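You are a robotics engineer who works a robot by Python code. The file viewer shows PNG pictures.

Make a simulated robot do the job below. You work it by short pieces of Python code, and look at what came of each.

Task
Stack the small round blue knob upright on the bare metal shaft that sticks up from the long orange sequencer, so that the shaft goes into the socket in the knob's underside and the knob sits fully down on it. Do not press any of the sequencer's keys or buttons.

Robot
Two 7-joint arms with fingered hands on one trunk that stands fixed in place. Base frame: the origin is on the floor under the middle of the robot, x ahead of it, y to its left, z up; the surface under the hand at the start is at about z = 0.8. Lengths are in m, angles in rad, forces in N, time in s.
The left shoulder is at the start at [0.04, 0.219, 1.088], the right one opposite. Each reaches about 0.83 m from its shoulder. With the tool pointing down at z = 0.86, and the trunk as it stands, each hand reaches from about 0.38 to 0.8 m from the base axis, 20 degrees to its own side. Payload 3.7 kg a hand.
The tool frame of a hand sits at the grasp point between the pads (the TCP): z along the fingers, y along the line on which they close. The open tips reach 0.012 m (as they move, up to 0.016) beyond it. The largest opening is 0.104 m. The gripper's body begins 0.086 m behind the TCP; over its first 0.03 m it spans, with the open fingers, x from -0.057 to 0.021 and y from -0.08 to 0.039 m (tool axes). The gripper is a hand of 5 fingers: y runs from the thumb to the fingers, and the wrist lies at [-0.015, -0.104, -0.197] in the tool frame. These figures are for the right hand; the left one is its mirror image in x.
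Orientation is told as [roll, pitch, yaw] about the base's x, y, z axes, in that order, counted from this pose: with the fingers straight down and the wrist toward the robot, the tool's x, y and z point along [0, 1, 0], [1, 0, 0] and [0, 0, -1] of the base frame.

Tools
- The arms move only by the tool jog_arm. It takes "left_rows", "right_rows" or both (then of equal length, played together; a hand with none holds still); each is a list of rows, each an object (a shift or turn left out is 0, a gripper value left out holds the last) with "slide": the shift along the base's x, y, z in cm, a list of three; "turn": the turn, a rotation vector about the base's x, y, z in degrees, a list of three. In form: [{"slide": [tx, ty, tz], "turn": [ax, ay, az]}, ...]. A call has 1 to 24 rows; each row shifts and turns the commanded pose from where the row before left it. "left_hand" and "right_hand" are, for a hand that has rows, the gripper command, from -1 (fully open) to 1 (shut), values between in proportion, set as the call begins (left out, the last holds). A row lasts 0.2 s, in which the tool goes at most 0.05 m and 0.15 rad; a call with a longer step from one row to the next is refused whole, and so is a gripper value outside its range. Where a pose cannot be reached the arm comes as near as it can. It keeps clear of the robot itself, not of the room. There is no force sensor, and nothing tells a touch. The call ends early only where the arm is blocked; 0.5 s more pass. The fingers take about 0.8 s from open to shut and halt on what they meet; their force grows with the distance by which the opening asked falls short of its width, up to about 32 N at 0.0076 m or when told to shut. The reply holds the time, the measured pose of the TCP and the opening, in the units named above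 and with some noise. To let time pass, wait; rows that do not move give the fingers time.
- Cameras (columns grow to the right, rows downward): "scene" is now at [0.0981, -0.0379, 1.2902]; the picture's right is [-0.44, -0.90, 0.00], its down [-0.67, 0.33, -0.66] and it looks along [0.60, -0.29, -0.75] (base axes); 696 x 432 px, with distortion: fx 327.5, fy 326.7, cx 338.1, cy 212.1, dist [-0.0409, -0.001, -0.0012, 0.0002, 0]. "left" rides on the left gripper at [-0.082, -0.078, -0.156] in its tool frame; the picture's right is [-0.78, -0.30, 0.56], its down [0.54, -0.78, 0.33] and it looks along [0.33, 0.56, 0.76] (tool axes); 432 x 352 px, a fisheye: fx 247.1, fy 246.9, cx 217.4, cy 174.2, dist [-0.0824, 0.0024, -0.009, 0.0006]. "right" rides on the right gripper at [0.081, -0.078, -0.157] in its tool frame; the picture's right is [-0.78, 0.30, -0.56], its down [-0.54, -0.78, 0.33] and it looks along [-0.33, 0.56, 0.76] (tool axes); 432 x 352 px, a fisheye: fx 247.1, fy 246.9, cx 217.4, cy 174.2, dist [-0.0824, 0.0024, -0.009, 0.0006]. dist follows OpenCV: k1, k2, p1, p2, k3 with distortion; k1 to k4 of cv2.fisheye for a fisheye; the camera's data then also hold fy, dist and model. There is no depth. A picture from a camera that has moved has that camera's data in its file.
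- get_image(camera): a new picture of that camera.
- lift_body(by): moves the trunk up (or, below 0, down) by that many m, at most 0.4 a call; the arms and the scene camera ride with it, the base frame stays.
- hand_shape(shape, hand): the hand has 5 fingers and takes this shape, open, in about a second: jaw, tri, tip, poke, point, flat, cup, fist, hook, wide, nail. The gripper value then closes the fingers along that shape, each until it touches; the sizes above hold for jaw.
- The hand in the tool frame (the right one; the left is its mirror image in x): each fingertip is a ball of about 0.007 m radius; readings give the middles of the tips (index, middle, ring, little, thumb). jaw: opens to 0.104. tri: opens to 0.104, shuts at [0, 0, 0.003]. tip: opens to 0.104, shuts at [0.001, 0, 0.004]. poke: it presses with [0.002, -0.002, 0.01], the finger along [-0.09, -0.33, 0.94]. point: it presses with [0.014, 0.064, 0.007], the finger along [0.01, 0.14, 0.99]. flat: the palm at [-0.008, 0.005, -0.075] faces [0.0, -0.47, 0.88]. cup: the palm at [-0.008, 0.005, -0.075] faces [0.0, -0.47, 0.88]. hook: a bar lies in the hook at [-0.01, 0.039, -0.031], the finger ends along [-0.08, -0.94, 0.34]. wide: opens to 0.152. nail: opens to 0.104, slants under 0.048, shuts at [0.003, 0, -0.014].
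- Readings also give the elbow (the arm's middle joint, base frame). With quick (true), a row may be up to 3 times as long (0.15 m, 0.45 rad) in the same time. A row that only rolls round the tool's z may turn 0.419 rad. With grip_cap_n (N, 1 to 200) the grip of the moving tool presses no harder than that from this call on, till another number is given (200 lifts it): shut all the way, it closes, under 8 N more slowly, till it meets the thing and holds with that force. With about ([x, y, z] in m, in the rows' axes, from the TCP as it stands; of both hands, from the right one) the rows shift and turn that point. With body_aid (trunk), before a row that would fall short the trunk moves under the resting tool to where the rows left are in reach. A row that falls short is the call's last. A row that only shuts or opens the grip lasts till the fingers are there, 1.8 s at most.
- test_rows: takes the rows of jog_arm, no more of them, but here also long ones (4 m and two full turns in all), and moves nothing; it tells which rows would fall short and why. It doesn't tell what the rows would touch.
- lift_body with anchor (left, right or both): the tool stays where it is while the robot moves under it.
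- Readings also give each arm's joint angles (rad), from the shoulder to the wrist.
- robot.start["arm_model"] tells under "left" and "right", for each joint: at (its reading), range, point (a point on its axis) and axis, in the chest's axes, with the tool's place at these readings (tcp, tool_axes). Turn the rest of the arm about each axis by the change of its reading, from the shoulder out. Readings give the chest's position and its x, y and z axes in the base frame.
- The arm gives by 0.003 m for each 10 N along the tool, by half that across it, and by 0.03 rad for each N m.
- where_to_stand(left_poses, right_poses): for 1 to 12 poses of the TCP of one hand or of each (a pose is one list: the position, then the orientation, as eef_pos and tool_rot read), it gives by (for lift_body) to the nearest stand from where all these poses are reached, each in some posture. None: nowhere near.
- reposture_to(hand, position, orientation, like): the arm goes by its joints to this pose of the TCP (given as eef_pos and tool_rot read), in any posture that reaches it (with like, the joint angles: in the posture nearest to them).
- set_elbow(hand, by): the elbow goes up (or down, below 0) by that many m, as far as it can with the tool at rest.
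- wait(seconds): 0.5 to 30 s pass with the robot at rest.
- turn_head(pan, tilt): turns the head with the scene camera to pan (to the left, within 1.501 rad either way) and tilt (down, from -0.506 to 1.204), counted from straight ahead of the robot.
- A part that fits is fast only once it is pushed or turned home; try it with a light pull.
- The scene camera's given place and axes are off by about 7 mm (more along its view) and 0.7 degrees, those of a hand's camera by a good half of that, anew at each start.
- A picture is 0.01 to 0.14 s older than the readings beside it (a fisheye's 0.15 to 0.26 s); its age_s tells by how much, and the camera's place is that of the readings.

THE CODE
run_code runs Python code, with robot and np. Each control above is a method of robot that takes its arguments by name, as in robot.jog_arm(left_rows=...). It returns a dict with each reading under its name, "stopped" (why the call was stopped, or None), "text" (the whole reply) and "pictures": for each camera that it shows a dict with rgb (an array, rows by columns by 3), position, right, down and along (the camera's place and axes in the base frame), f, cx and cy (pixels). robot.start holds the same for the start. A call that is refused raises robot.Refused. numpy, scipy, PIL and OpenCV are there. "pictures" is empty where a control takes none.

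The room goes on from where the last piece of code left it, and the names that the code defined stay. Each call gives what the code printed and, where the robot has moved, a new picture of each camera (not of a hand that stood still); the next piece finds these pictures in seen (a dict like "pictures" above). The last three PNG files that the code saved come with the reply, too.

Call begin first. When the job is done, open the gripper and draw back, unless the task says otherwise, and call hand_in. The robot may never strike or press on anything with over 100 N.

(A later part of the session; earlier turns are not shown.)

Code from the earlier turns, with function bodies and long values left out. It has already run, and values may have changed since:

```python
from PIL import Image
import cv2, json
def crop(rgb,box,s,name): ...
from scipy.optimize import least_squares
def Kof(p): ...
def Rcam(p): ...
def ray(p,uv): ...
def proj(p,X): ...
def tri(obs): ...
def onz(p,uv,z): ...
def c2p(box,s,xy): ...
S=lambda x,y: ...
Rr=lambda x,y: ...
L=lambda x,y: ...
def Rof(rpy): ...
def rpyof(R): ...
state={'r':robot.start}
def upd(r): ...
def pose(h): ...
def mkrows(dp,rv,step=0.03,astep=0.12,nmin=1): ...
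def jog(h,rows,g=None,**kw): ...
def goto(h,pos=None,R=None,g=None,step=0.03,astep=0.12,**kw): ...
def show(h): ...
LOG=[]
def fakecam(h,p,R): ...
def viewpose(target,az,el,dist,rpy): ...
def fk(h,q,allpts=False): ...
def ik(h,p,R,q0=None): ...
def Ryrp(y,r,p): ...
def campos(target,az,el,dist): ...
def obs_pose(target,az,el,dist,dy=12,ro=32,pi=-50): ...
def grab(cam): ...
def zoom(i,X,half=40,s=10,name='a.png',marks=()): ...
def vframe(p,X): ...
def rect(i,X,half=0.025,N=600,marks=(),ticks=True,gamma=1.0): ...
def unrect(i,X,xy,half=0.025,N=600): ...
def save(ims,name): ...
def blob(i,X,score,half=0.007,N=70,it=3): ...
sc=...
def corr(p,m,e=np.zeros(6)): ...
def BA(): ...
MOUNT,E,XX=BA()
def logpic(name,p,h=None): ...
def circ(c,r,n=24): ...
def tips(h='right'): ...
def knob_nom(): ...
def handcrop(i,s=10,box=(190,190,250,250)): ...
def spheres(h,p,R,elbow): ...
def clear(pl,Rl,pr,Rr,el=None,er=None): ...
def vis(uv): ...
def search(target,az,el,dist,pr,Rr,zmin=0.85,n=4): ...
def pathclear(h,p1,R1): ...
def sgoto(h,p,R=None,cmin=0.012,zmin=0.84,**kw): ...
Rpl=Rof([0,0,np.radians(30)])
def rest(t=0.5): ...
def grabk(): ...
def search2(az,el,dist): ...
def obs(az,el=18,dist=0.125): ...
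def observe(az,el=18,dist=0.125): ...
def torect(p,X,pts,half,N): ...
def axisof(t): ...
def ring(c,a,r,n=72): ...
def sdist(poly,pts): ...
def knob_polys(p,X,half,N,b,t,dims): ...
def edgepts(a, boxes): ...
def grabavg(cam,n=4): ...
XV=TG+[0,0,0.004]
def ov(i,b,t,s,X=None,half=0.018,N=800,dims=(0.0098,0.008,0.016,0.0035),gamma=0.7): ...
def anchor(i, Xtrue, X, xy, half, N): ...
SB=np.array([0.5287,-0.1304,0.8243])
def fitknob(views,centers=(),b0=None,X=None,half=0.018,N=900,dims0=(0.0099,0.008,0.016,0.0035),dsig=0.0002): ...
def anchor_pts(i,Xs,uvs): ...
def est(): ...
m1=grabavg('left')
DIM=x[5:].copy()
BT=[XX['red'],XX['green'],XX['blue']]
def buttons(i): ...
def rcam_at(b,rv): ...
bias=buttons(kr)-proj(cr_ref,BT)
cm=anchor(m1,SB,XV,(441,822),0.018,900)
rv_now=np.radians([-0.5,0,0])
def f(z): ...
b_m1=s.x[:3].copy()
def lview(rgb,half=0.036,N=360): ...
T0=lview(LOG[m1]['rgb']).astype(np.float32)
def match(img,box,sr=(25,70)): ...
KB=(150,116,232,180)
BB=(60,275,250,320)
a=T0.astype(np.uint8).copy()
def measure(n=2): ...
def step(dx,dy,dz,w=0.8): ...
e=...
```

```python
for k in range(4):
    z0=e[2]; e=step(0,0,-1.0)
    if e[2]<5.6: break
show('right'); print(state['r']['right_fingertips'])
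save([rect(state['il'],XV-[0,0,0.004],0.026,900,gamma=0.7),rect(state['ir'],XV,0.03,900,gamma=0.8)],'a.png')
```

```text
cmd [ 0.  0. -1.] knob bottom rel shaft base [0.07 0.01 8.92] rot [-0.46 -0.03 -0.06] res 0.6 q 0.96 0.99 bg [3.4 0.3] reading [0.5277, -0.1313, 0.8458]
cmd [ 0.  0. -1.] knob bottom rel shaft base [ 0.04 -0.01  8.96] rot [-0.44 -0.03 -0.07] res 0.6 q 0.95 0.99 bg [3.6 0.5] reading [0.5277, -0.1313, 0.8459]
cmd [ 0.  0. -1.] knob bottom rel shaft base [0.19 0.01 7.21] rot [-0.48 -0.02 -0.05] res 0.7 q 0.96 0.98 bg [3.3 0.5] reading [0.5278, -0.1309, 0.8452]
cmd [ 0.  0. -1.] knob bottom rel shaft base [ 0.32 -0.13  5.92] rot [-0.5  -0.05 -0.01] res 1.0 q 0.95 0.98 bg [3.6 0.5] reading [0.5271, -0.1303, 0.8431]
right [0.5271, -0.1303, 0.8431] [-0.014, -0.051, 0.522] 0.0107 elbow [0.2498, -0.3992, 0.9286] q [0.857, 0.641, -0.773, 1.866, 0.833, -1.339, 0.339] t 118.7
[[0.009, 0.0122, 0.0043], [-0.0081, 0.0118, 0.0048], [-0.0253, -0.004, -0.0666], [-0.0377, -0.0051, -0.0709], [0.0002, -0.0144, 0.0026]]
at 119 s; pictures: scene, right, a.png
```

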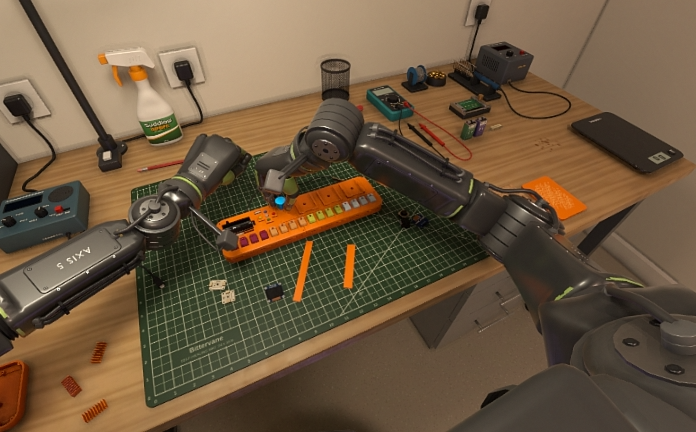

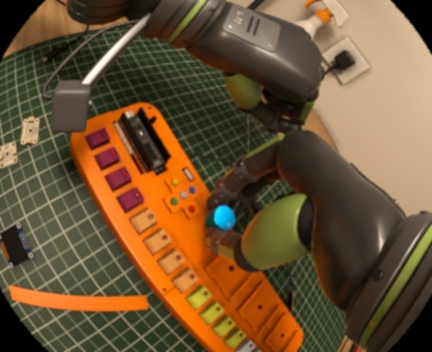

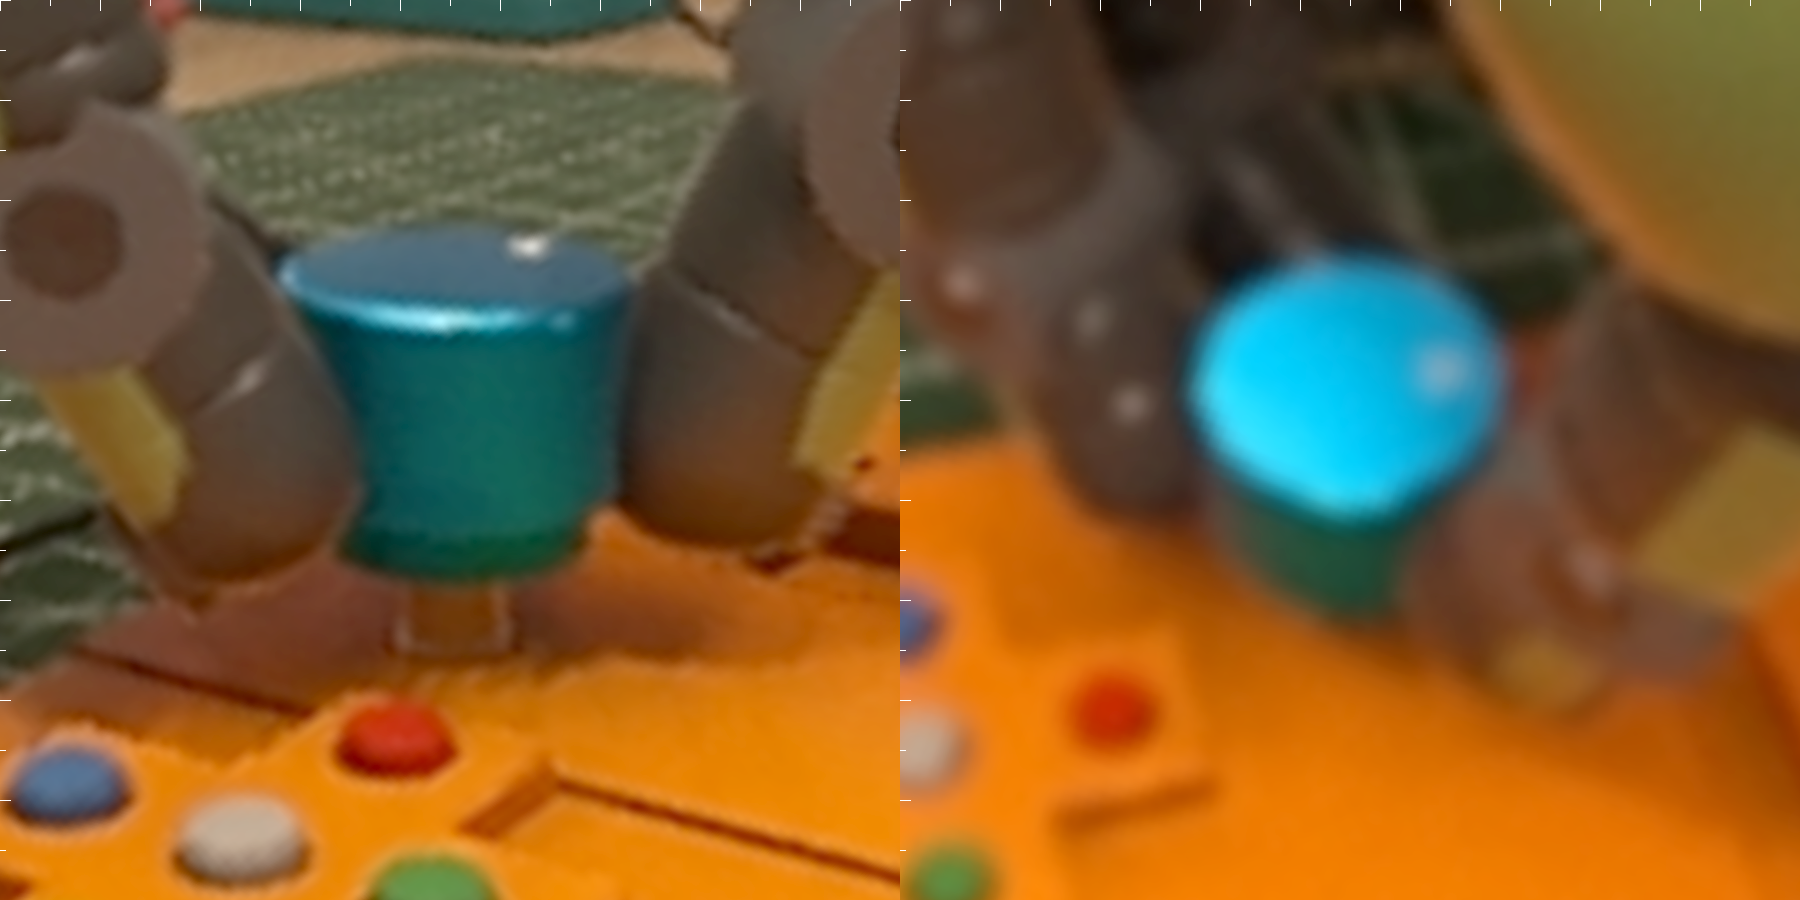

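```python
e=step(0,0,-1.0)
n0=state['il']
jog('right',[{}]*4,g=0.48); rest(1.0); show('right'); print(state['r']['right_fingertips'])
n1=grabavg('left'); nr=grabavg('right')
save([rect(n0,XV-[0,0,0.004],0.026,900,gamma=0.7),rect(n1,XV-[0,0,0.004],0.026,900,gamma=0.7)],'a.png')
```

```text
cmd [ 0.  0. -1.] knob bottom rel shaft base [0.51 0.34 5.64] rot [-0.41  0.   -0.15] res 0.7 q 0.93 0.99 bg [2.9 0.9] reading [0.5275, -0.1298, 0.8428]
right [0.5274, -0.1296, 0.8427] [-0.015, -0.051, 0.521] 0.0274 elbow [0.2498, -0.3992, 0.9286] q [0.857, 0.637, -0.775, 1.862, 0.833, -1.339, 0.339] t 122.7
[[0.0085, 0.021, 0.004], [-0.0081, 0.021, 0.0033], [-0.0245, -0.0071, -0.0549], [-0.0361, -0.0089, -0.0616], [0.0001, -0.0218, 0.0035]]
at 123 s; pictures: scene, right, a.png
```

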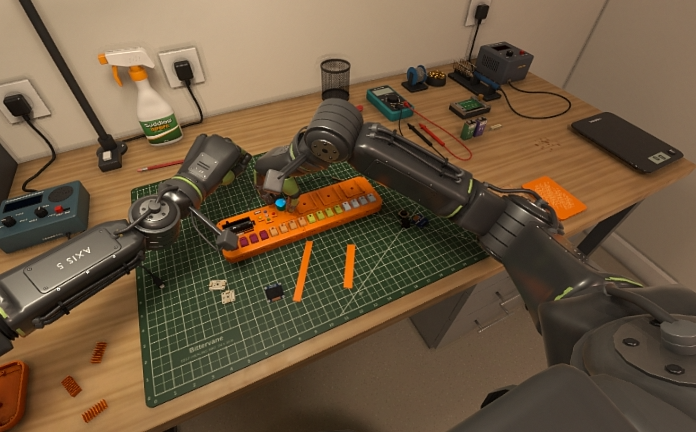

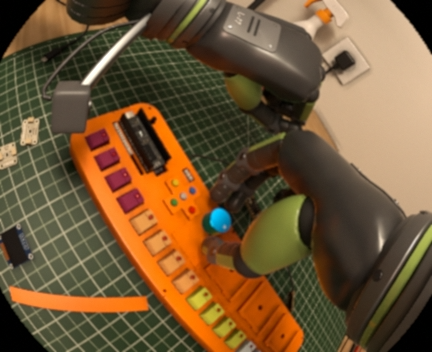

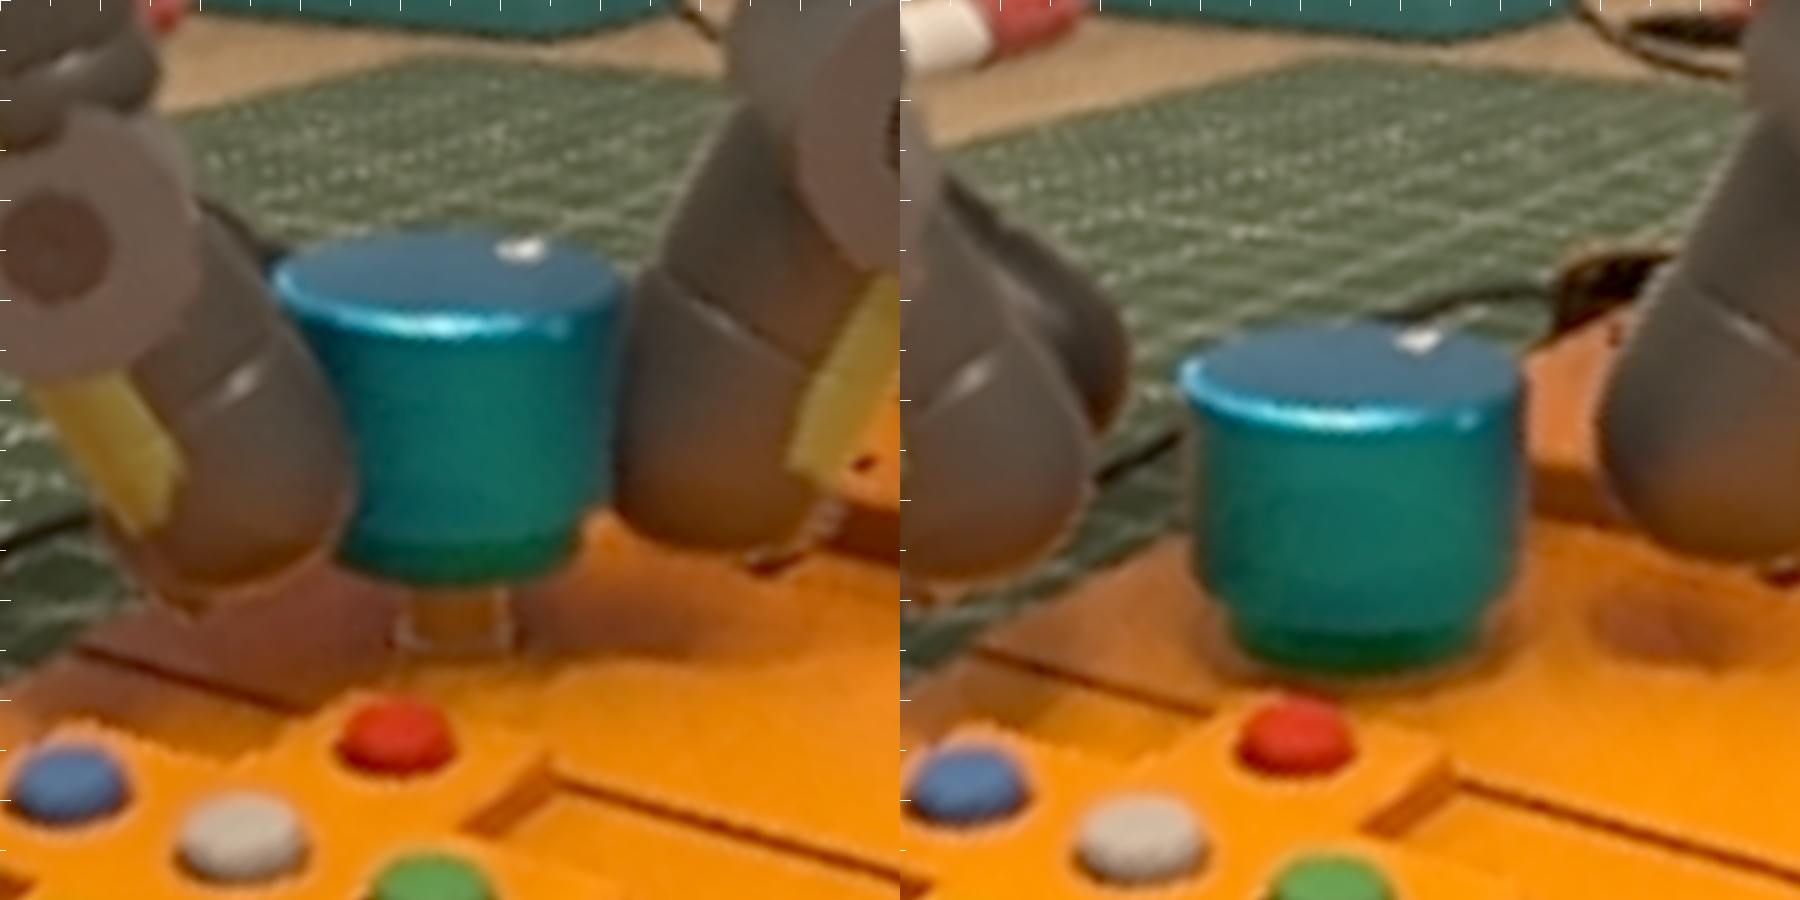

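```python
jog('right',mkrows([0,0,0.04],[0,0,0],0.007)); 
sgoto('right',[0.53,-0.16,0.96],Rpl,step=0.02); rest(1.0)
f1=grabavg('left'); observe(100); rest(1.0); f2=grabavg('left'); observe(165); rest(1.0); f3=grabavg('left')
ims=[]
for i in (f2,f1,f3):
    ks=[k for k in ('red','green','blue')]; uv=[blob(i,XX[k],sc[k],half=0.0055) for k in ks]
    ok=[j for j in range(3) if uv[j] is not None]
    c=anchor_pts(i,[XX[ks[j]] for j in ok],[uv[j][0] for j in ok]); LOG[i]['anch']=c
    ims.append(ov(c,SB,[0,0],SB,X=SB+[0,0,0.005],dims=DIM,N=600,half=0.02))
save(ims,'a.png')
save([rect(i,SB+[0,0,0.005],0.02,600,gamma=0.7) for i in (f2,f1,f3)],'b.png')
```

```text
path clearance [0.032 0.85 ]
path clearance [0.067 0.849]
path clearance [0.065 0.849]
path clearance [0.075 0.848]
path clearance [0.074 0.849]
anchor [0.4047 0.5986 0.5934 2.9843 0.6228 1.3094] [ 2.3  1.7 -0.7 -1.8 -1.4  0.2]
anchor [ 0.1264 -0.3427  0.2552  2.3169  0.6782  1.7349] [ 1.4  1.9 -0.4 -1.8 -0.9  0. ]
anchor [-0.0277  0.9151 -0.2477  1.457   0.6414 -0.3994] [ 1.   0.5 -0.9 -0.  -0.  -0.5]
at 134 s; pictures: scene, right, left, a.png, b.png
```

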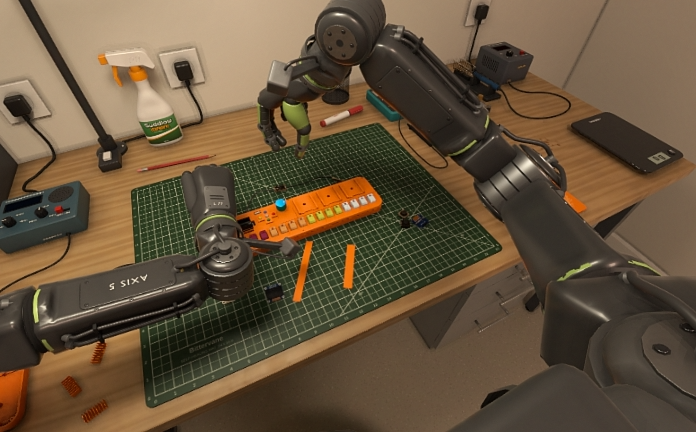

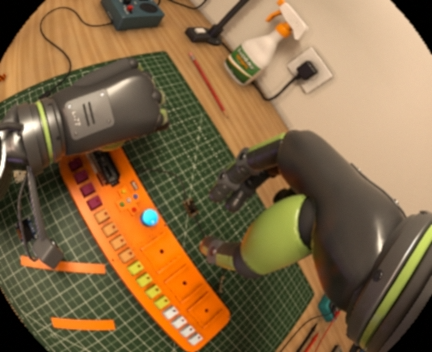

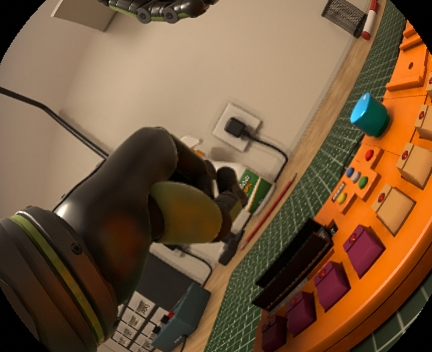

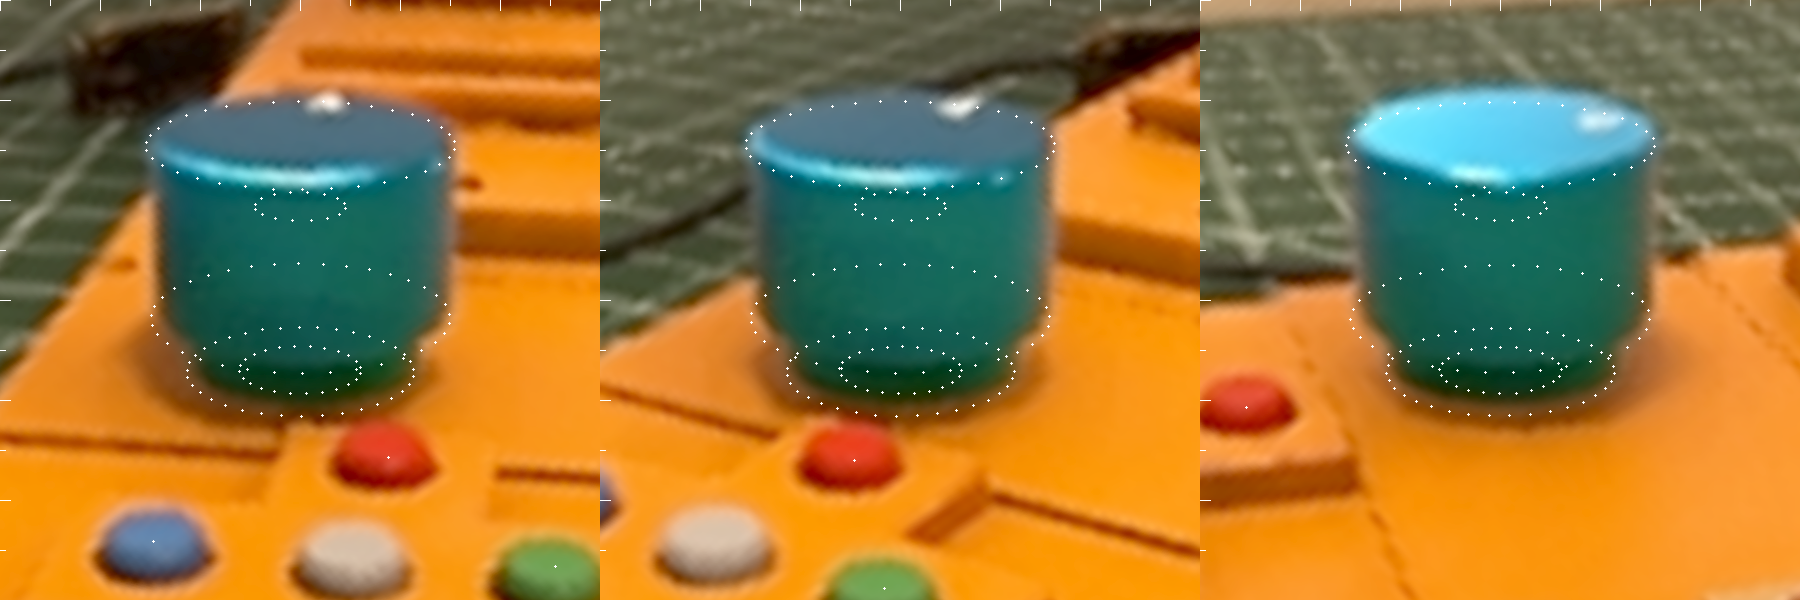

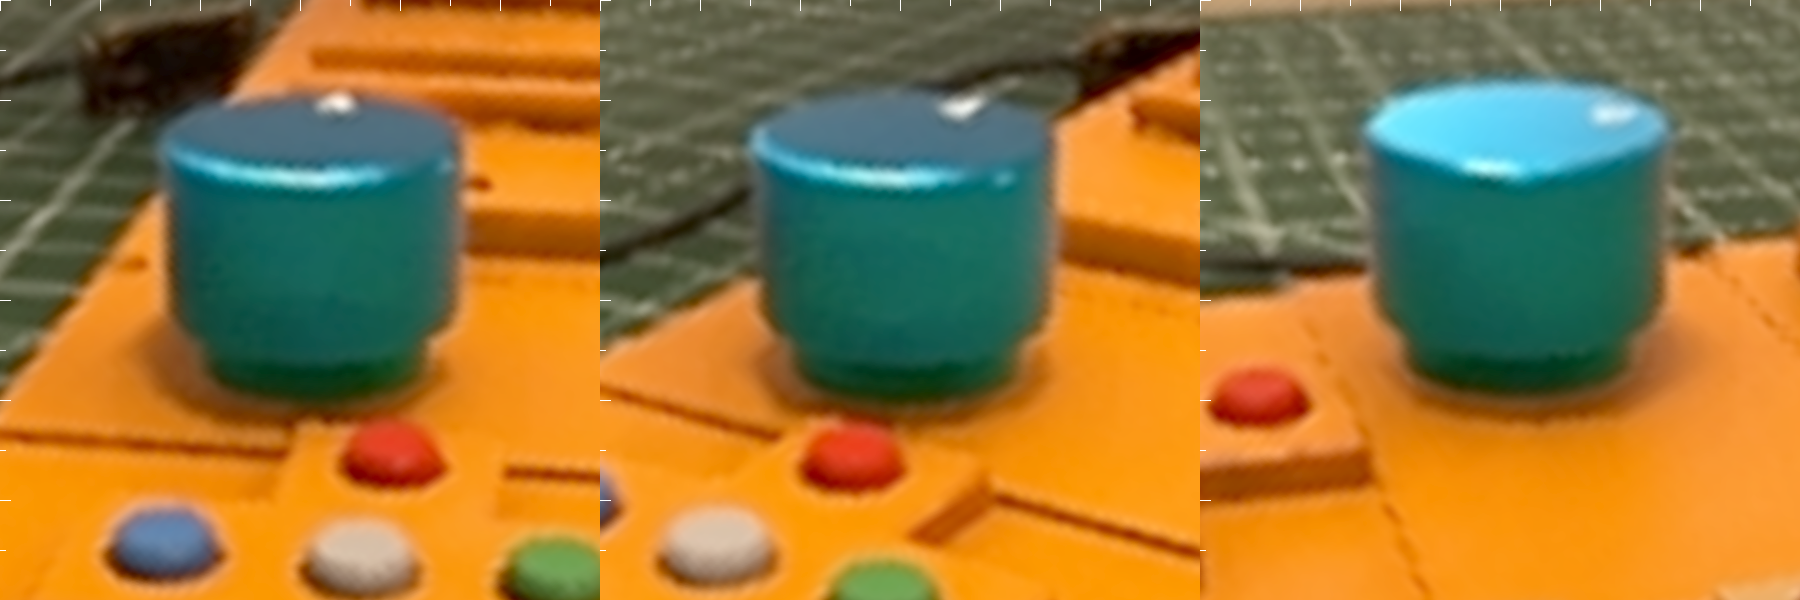

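```python
observe(125); 
upd(robot.hand_shape(shape='poke',hand='right')); print(state['r']['right_fingertips'])
Rpk=Rof([0,0,np.radians(30)]); KT=np.array([0.5283,-0.1308,0.8409]); off=np.array([0.002,-0.002,0.01])
sgoto('right',KT+[0,0,0.04]-Rpk@off,Rpk,step=0.02); rest(0.5)
sgoto('right',KT+[0,0,0.009]-Rpk@off,Rpk,step=0.008); rest(1.0); show('right'); print(tips())
g0=grabavg('left'); gr=grabavg('right')
save([rect(g0,KT,0.04,900,gamma=0.7),rect(gr,KT,0.04,900,gamma=0.7)],'a.png')
```

```text
path clearance [0.074 0.849]
path clearance [0.073 0.849]
[[0.002, 0.0044, 0.0045], [-0.0087, -0.003, -0.0451], [-0.0242, -0.0068, -0.0499], [-0.0383, -0.0092, -0.0551], [0.0107, -0.0006, -0.0377]]
path clearance [0.034 0.852]
path clearance [0.034 0.852]
right [0.5306, -0.1326, 0.8617] [-0.002, 0.002, 0.521] 0.0 elbow [0.263, -0.3912, 0.9449] q [0.941, 0.621, -0.785, 1.815, 0.908, -1.412, 0.332] t 142.4
[[ 0.5308 -0.1301  0.8586]
 [ 0.5315 -0.1419  0.909 ]
 [ 0.5373 -0.1563  0.9181]
 [ 0.5416 -0.1687  0.9236]
 [ 0.5256 -0.1283  0.9025]]
at 142 s; pictures: scene, right, left, a.png
```

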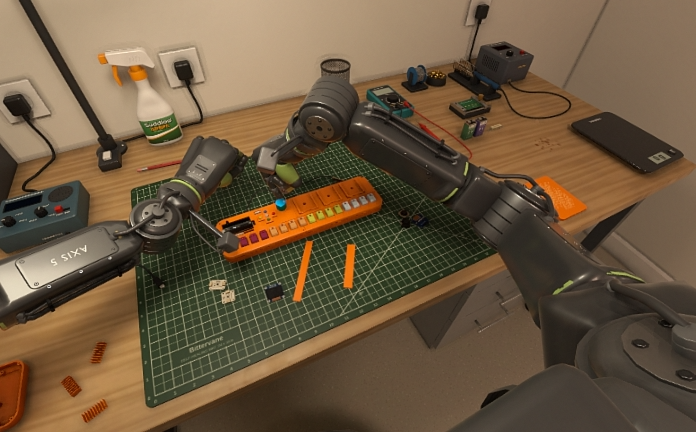

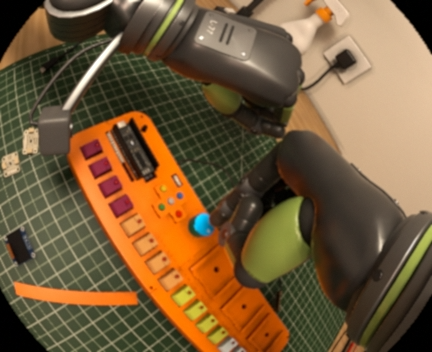

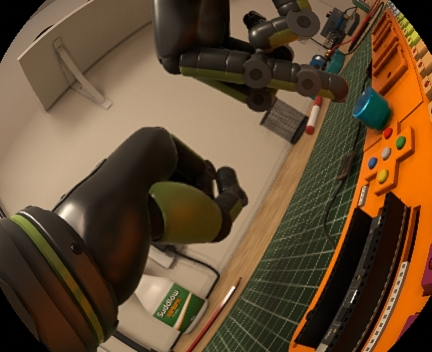

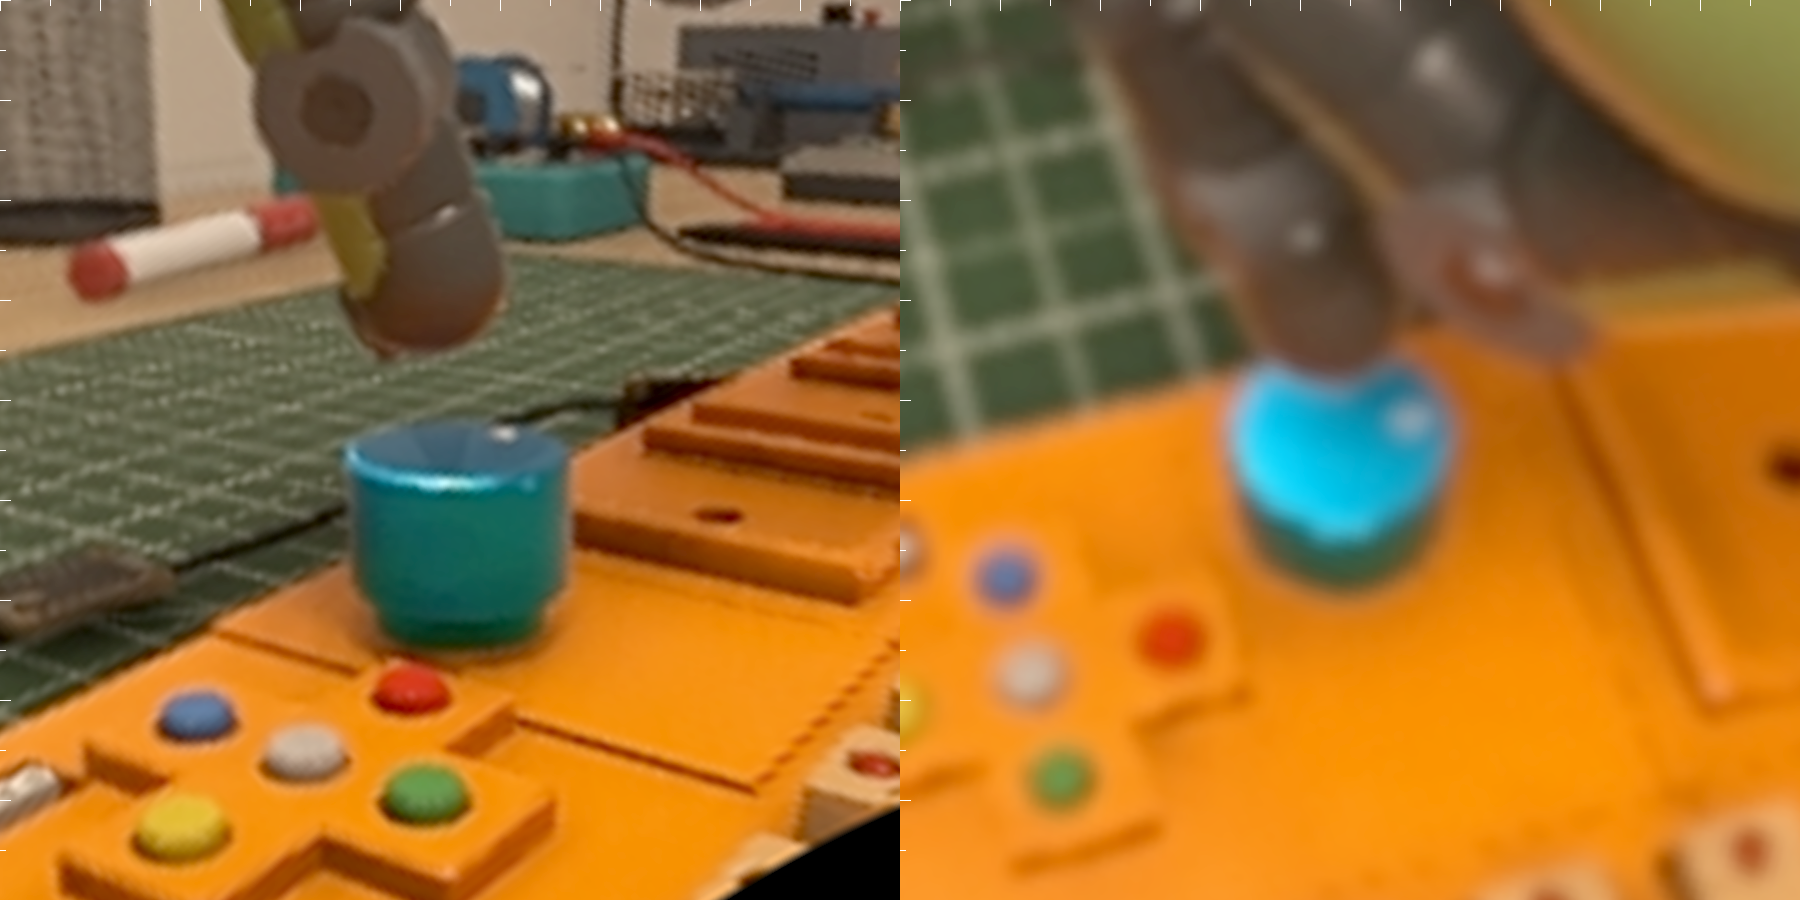

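```python
jog('right',[{'slide':[-0.36,-0.04,-0.3]},{'slide':[0,0,-0.3]},{'slide':[0,0,-0.2]}]); rest(0.8); show('right'); g1=grabavg('left',2)
jog('right',[{'slide':[0,0,-0.1]}]*3); rest(0.8); show('right'); g2=grabavg('left',2); print(state['r']['right_fingertips'][0])
jog('right',[{'slide':[0,0,0.3]}]*4); rest(0.8); show('right'); g3=grabavg('left')
c0=LOG[g0]
def v(i,half=0.022,N=450):
    q=dict(c0); q['rgb']=LOG[i]['rgb']; return rect(q,KT-[0,0,0.006],half,N,gamma=0.7)
save([v(i) for i in (g0,g1,g2,g3)],'a.png')
A=v(g0).astype(np.float32)
for i in (g1,g2,g3):
    B=v(i).astype(np.float32); out=[]
    for (x0,y0,x1,y1) in ((120,260,350,415),(130,410,260,445)):
        y1=min(y1,440); m=cv2.matchTemplate(B[y0-10:y1+10,x0-10:x1+10],A[y0:y1,x0:x1],cv2.TM_CCOEFF_NORMED); j,k=np.unravel_index(m.argmax(),m.shape); out.append(((k-10)*44/450,(j-10)*44/450))
    print(i,'knob shift mm, button shift mm',np.round(out,2).tolist())
```

```text
right [0.527, -0.131, 0.855] [0.0, -0.002, 0.52] 0.0 elbow [0.257, -0.3939, 0.9422] q [0.92, 0.628, -0.789, 1.829, 0.894, -1.398, 0.339] t 144.5
right [0.5283, -0.1318, 0.8542] [0.0, -0.004, 0.521] 0.0 elbow [0.2595, -0.3949, 0.9375] q [0.916, 0.628, -0.787, 1.829, 0.894, -1.393, 0.337] t 146.5
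[0.002, -0.0012, 0.0029]
right [0.5267, -0.1309, 0.8633] [0.0, 0.001, 0.522] 0.0 elbow [0.262, -0.3935, 0.9413] q [0.937, 0.625, -0.784, 1.834, 0.906, -1.421, 0.344] t 148.6
78 knob shift mm, button shift mm [[-0.29, -0.1], [-0.1, 0.1]]
79 knob shift mm, button shift mm [[-0.1, -0.1], [0.0, 0.0]]
80 knob shift mm, button shift mm [[0.0, -0.1], [0.1, 0.1]]
at 149 s; pictures: scene, right, a.png
```

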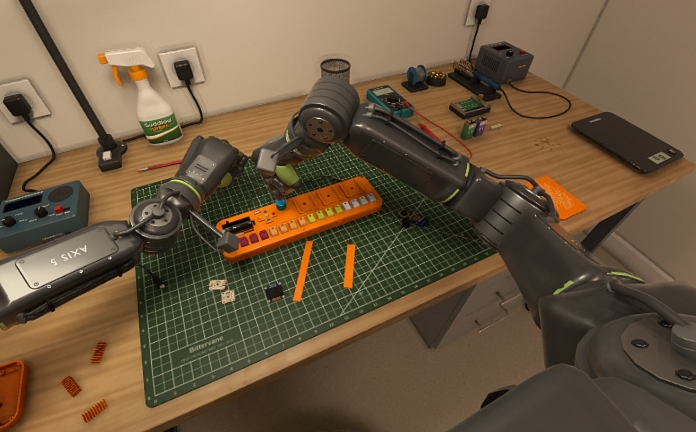

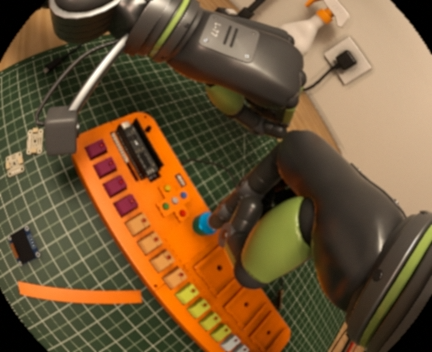

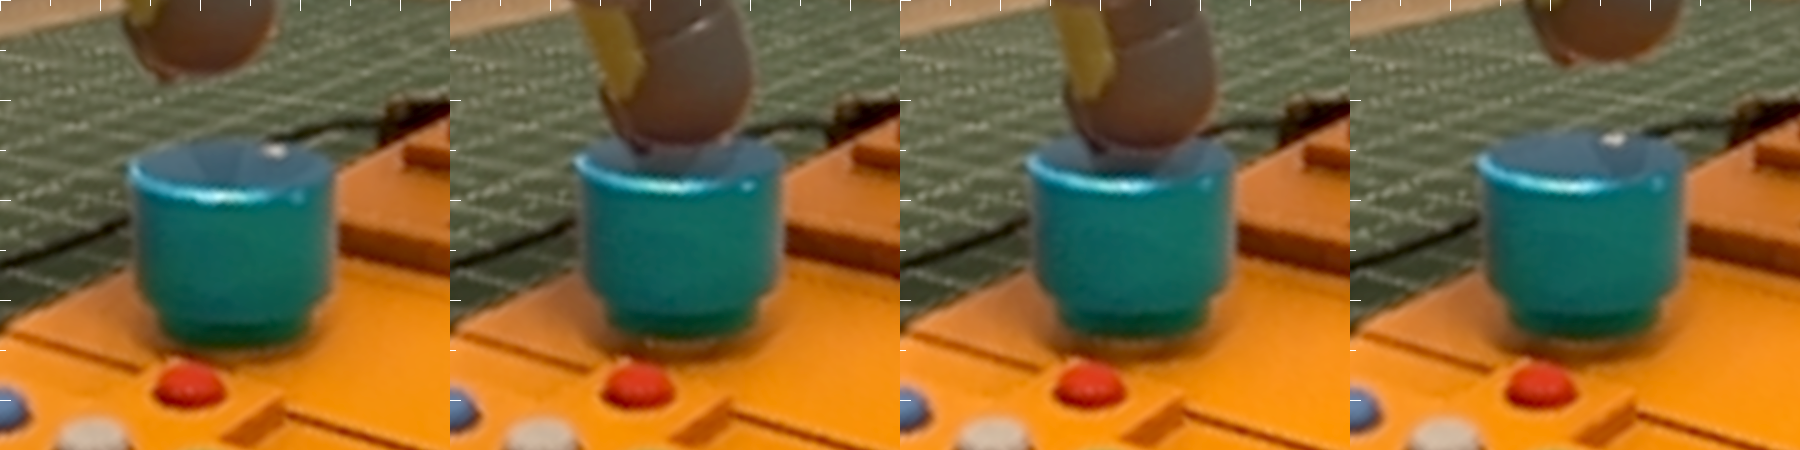

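```python
jog('right',mkrows([0,0,0.03],[0,0,0],0.01)); rest(3.0); g4=grabavg('left')
save([v(i,0.016,600) for i in (g0,g2,g4)],'a.png')
A=v(g0,0.022,880).astype(np.float32)
for i in (g1,g2,g3,g4):
    B=v(i,0.022,880).astype(np.float32); out=[]
    for (x0,y0,x1,y1) in ((330,370,600,460),(350,590,570,690),(280,715,480,820)):
        m=cv2.matchTemplate(B[y0-40:y1+40,x0-40:x1+40],A[y0:y1,x0:x1],cv2.TM_CCOEFF_NORMED); j,k=np.unravel_index(m.argmax(),m.shape); out.append(((k-40)*0.05,(j-40)*0.05))
    print(i,'rim, skirt, button shift mm',np.round(out,2).tolist())
```

```text
78 rim, skirt, button shift mm [[-0.1, -0.95], [-0.15, -0.95], [-0.1, 0.05]]
79 rim, skirt, button shift mm [[-0.6, -1.0], [0.1, -1.05], [0.0, 0.0]]
80 rim, skirt, button shift mm [[-0.55, -1.0], [0.15, -0.95], [0.1, 0.05]]
81 rim, skirt, button shift mm [[-0.6, -1.0], [0.1, -1.0], [0.05, 0.0]]
at 153 s; pictures: scene, right, a.png
```

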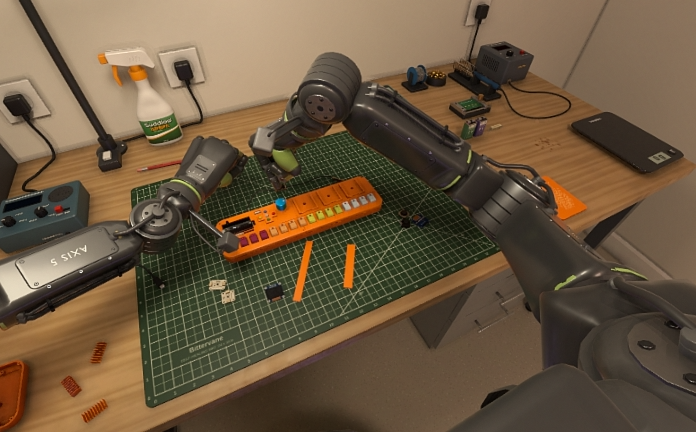

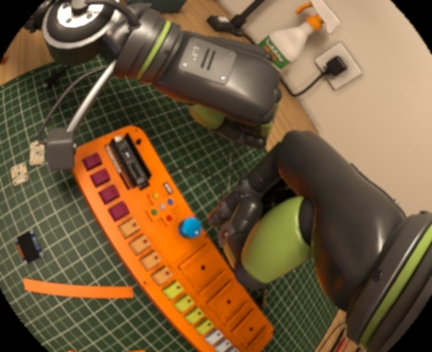

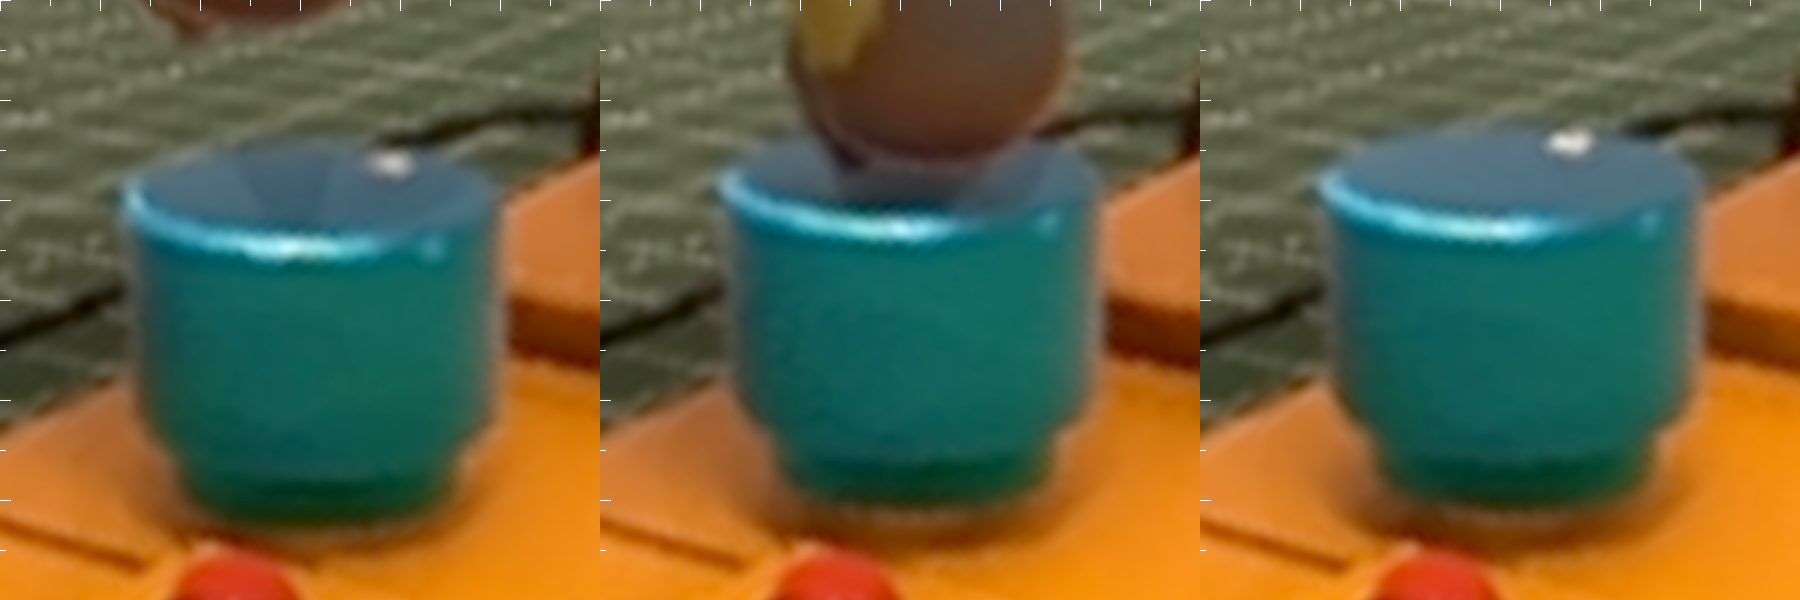

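```python
def knobshift(i,ref=None):
    A=v(g0,0.022,880).astype(np.float32); B=v(i,0.022,880).astype(np.float32); out=[]
    for (x0,y0,x1,y1) in ((400,370,570,460),(400,600,560,690),(280,715,480,820)):
        m=cv2.matchTemplate(B[y0-130:y1+40,x0-40:x1+40],A[y0:y1,x0:x1],cv2.TM_CCOEFF_NORMED); j,k=np.unravel_index(m.argmax(),m.shape); out.append(((k-40)*0.05,(j-130)*0.05))
    print(i,'rim, skirt, button shift mm (down +)',np.round(out,2).tolist())
sgoto('right',[0.5278,-0.1308,0.90],Rpl)
upd(robot.hand_shape(shape='tri',hand='right'))
jog('right',[{}]*4,g=0.45); rest(1.0); show('right')
sgoto('right',[0.5278,-0.1308,0.86],Rpl,step=0.01); rest(0.8); show('right')
sgoto('right',[0.5278,-0.1308,0.8430],Rpl,step=0.004); rest(0.8); show('right'); print(tips())
h0=grabavg('left',2); hr=grabavg('right',2); knobshift(h0)
save([v(h0,0.034,900),rect(hr,KT,0.034,900,gamma=0.7)],'a.png')
```

```text
path clearance [0.036 0.852]
right [0.5286, -0.1302, 0.8998] [0.0, 0.001, 0.522] 0.0271 elbow [0.2742, -0.3873, 0.9546] q [1.014, 0.607, -0.761, 1.829, 0.953, -1.497, 0.351] t 157.3
path clearance [0.034 0.852]
right [0.5277, -0.1314, 0.8595] [0.0, 0.004, 0.522] 0.0271 elbow [0.2618, -0.3922, 0.9408] q [0.929, 0.621, -0.784, 1.829, 0.899, -1.415, 0.339] t 159.3
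path clearance [0.036 0.852]
right [0.529, -0.1306, 0.843] [0.001, -0.008, 0.53] 0.0271 elbow [0.252, -0.3939, 0.9314] q [0.892, 0.628, -0.789, 1.826, 0.878, -1.365, 0.323] t 161.3
[[ 0.544  -0.1115  0.8396]
 [ 0.5521 -0.1277  0.8398]
 [ 0.5355 -0.1547  0.8992]
 [ 0.5405 -0.1665  0.905 ]
 [ 0.5102 -0.1414  0.8402]]
82 rim, skirt, button shift mm (down +) [[-0.65, -1.0], [0.35, -1.0], [0.0, 0.0]]
at 161 s; pictures: scene, right, a.png
```

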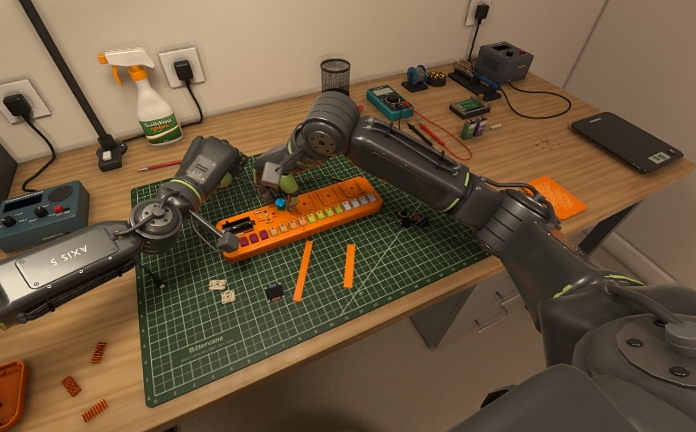

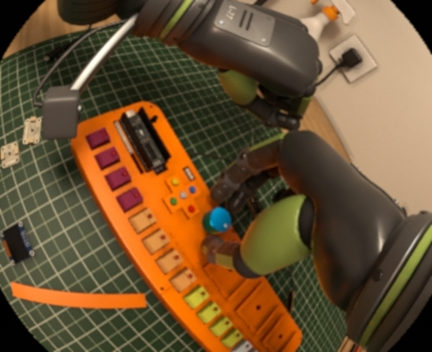

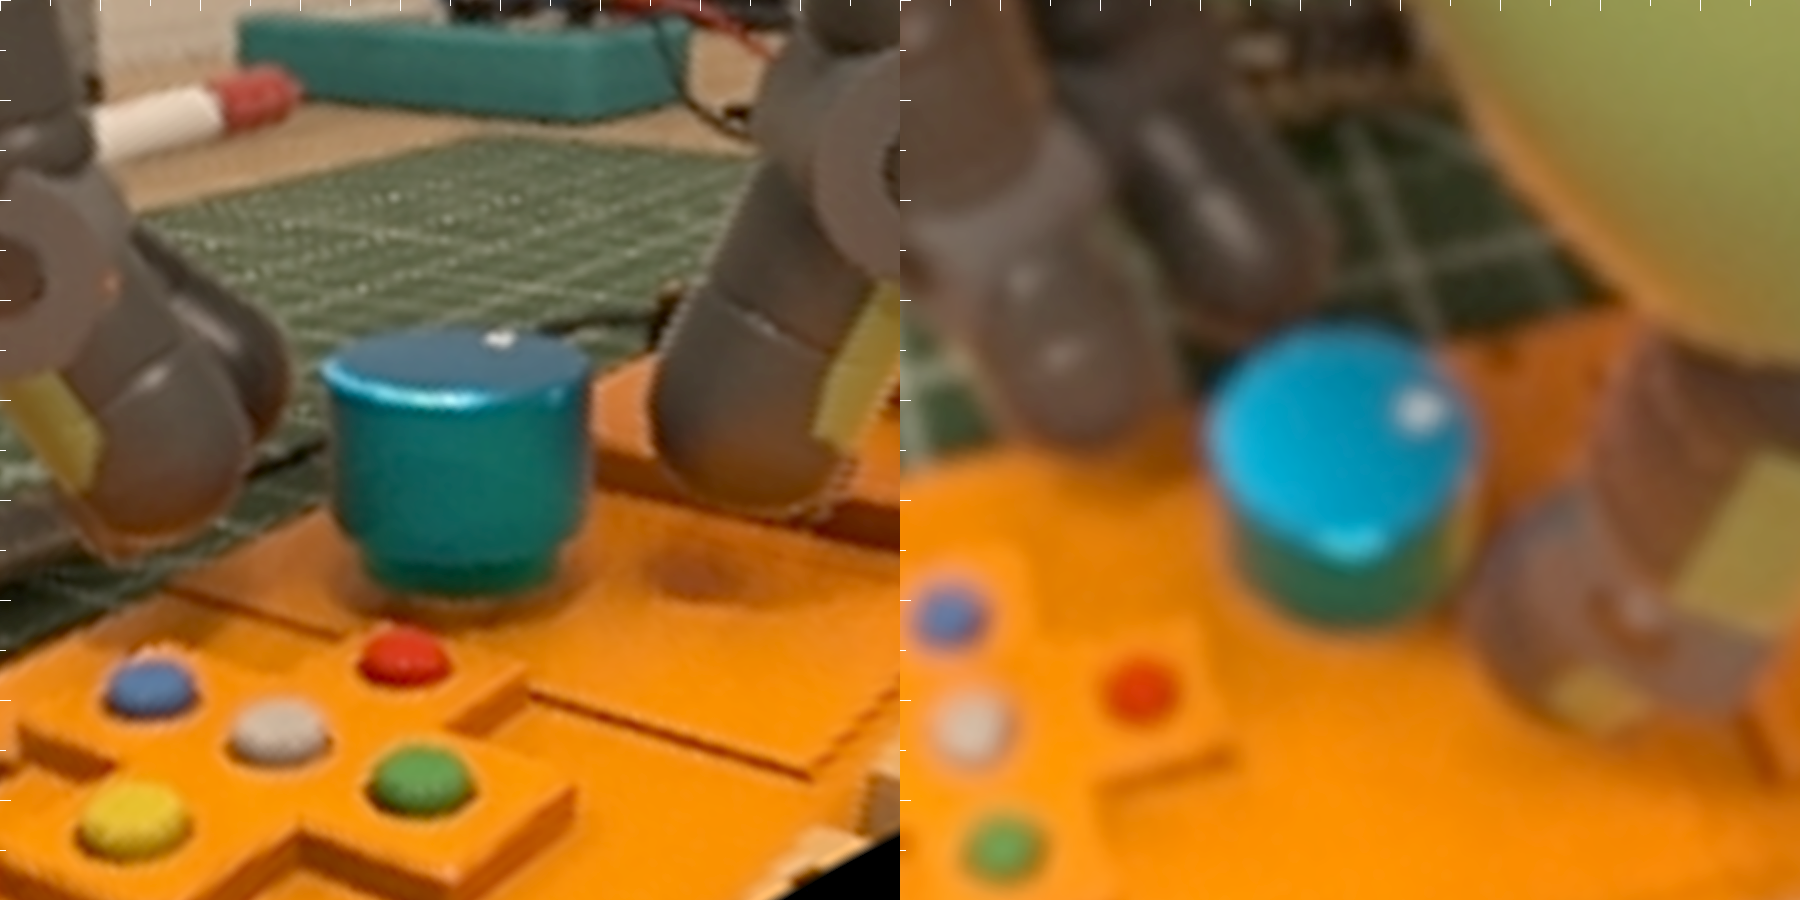

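```python
jog('right',[{'slide':[-0.06,-0.02,0]},{}]); 
jog('right',[{}],g=1,grip_cap_n=5); rest(1.0); show('right'); h1=grabavg('left',2); knobshift(h1)
jog('right',[{'slide':[0,0,0.125]}]*2); rest(0.8); show('right'); h2=grabavg('left',2); knobshift(h2)
jog('right',[{'slide':[0,0,-0.1]}]*3); rest(0.8); show('right'); h3=grabavg('left',2); knobshift(h3)
save([v(i,0.022,600) for i in (h1,h2,h3)],'a.png')
```

```text
right [0.5288, -0.1313, 0.8427] [0.001, -0.008, 0.53] 0.0125 elbow [0.2567, -0.3955, 0.9313] q [0.888, 0.628, -0.791, 1.829, 0.876, -1.367, 0.325] t 164.7
84 rim, skirt, button shift mm (down +) [[-0.7, -0.95], [0.15, -0.9], [-0.15, 0.15]]
right [0.5278, -0.1298, 0.845] [0.001, -0.008, 0.53] 0.0126 elbow [0.2555, -0.3927, 0.9313] q [0.894, 0.628, -0.789, 1.829, 0.878, -1.372, 0.326] t 167.2
85 rim, skirt, button shift mm (down +) [[-0.85, -2.25], [-0.65, -1.95], [-0.9, -0.95]]
right [0.5276, -0.1306, 0.8426] [0.001, -0.008, 0.53] 0.0133 elbow [0.2554, -0.3942, 0.9312] q [0.888, 0.628, -0.789, 1.831, 0.876, -1.367, 0.326] t 168.9
86 rim, skirt, button shift mm (down +) [[-0.8, -0.65], [-0.65, -0.35], [-0.4, 0.6]]
at 169 s; pictures: scene, right, a.png
```

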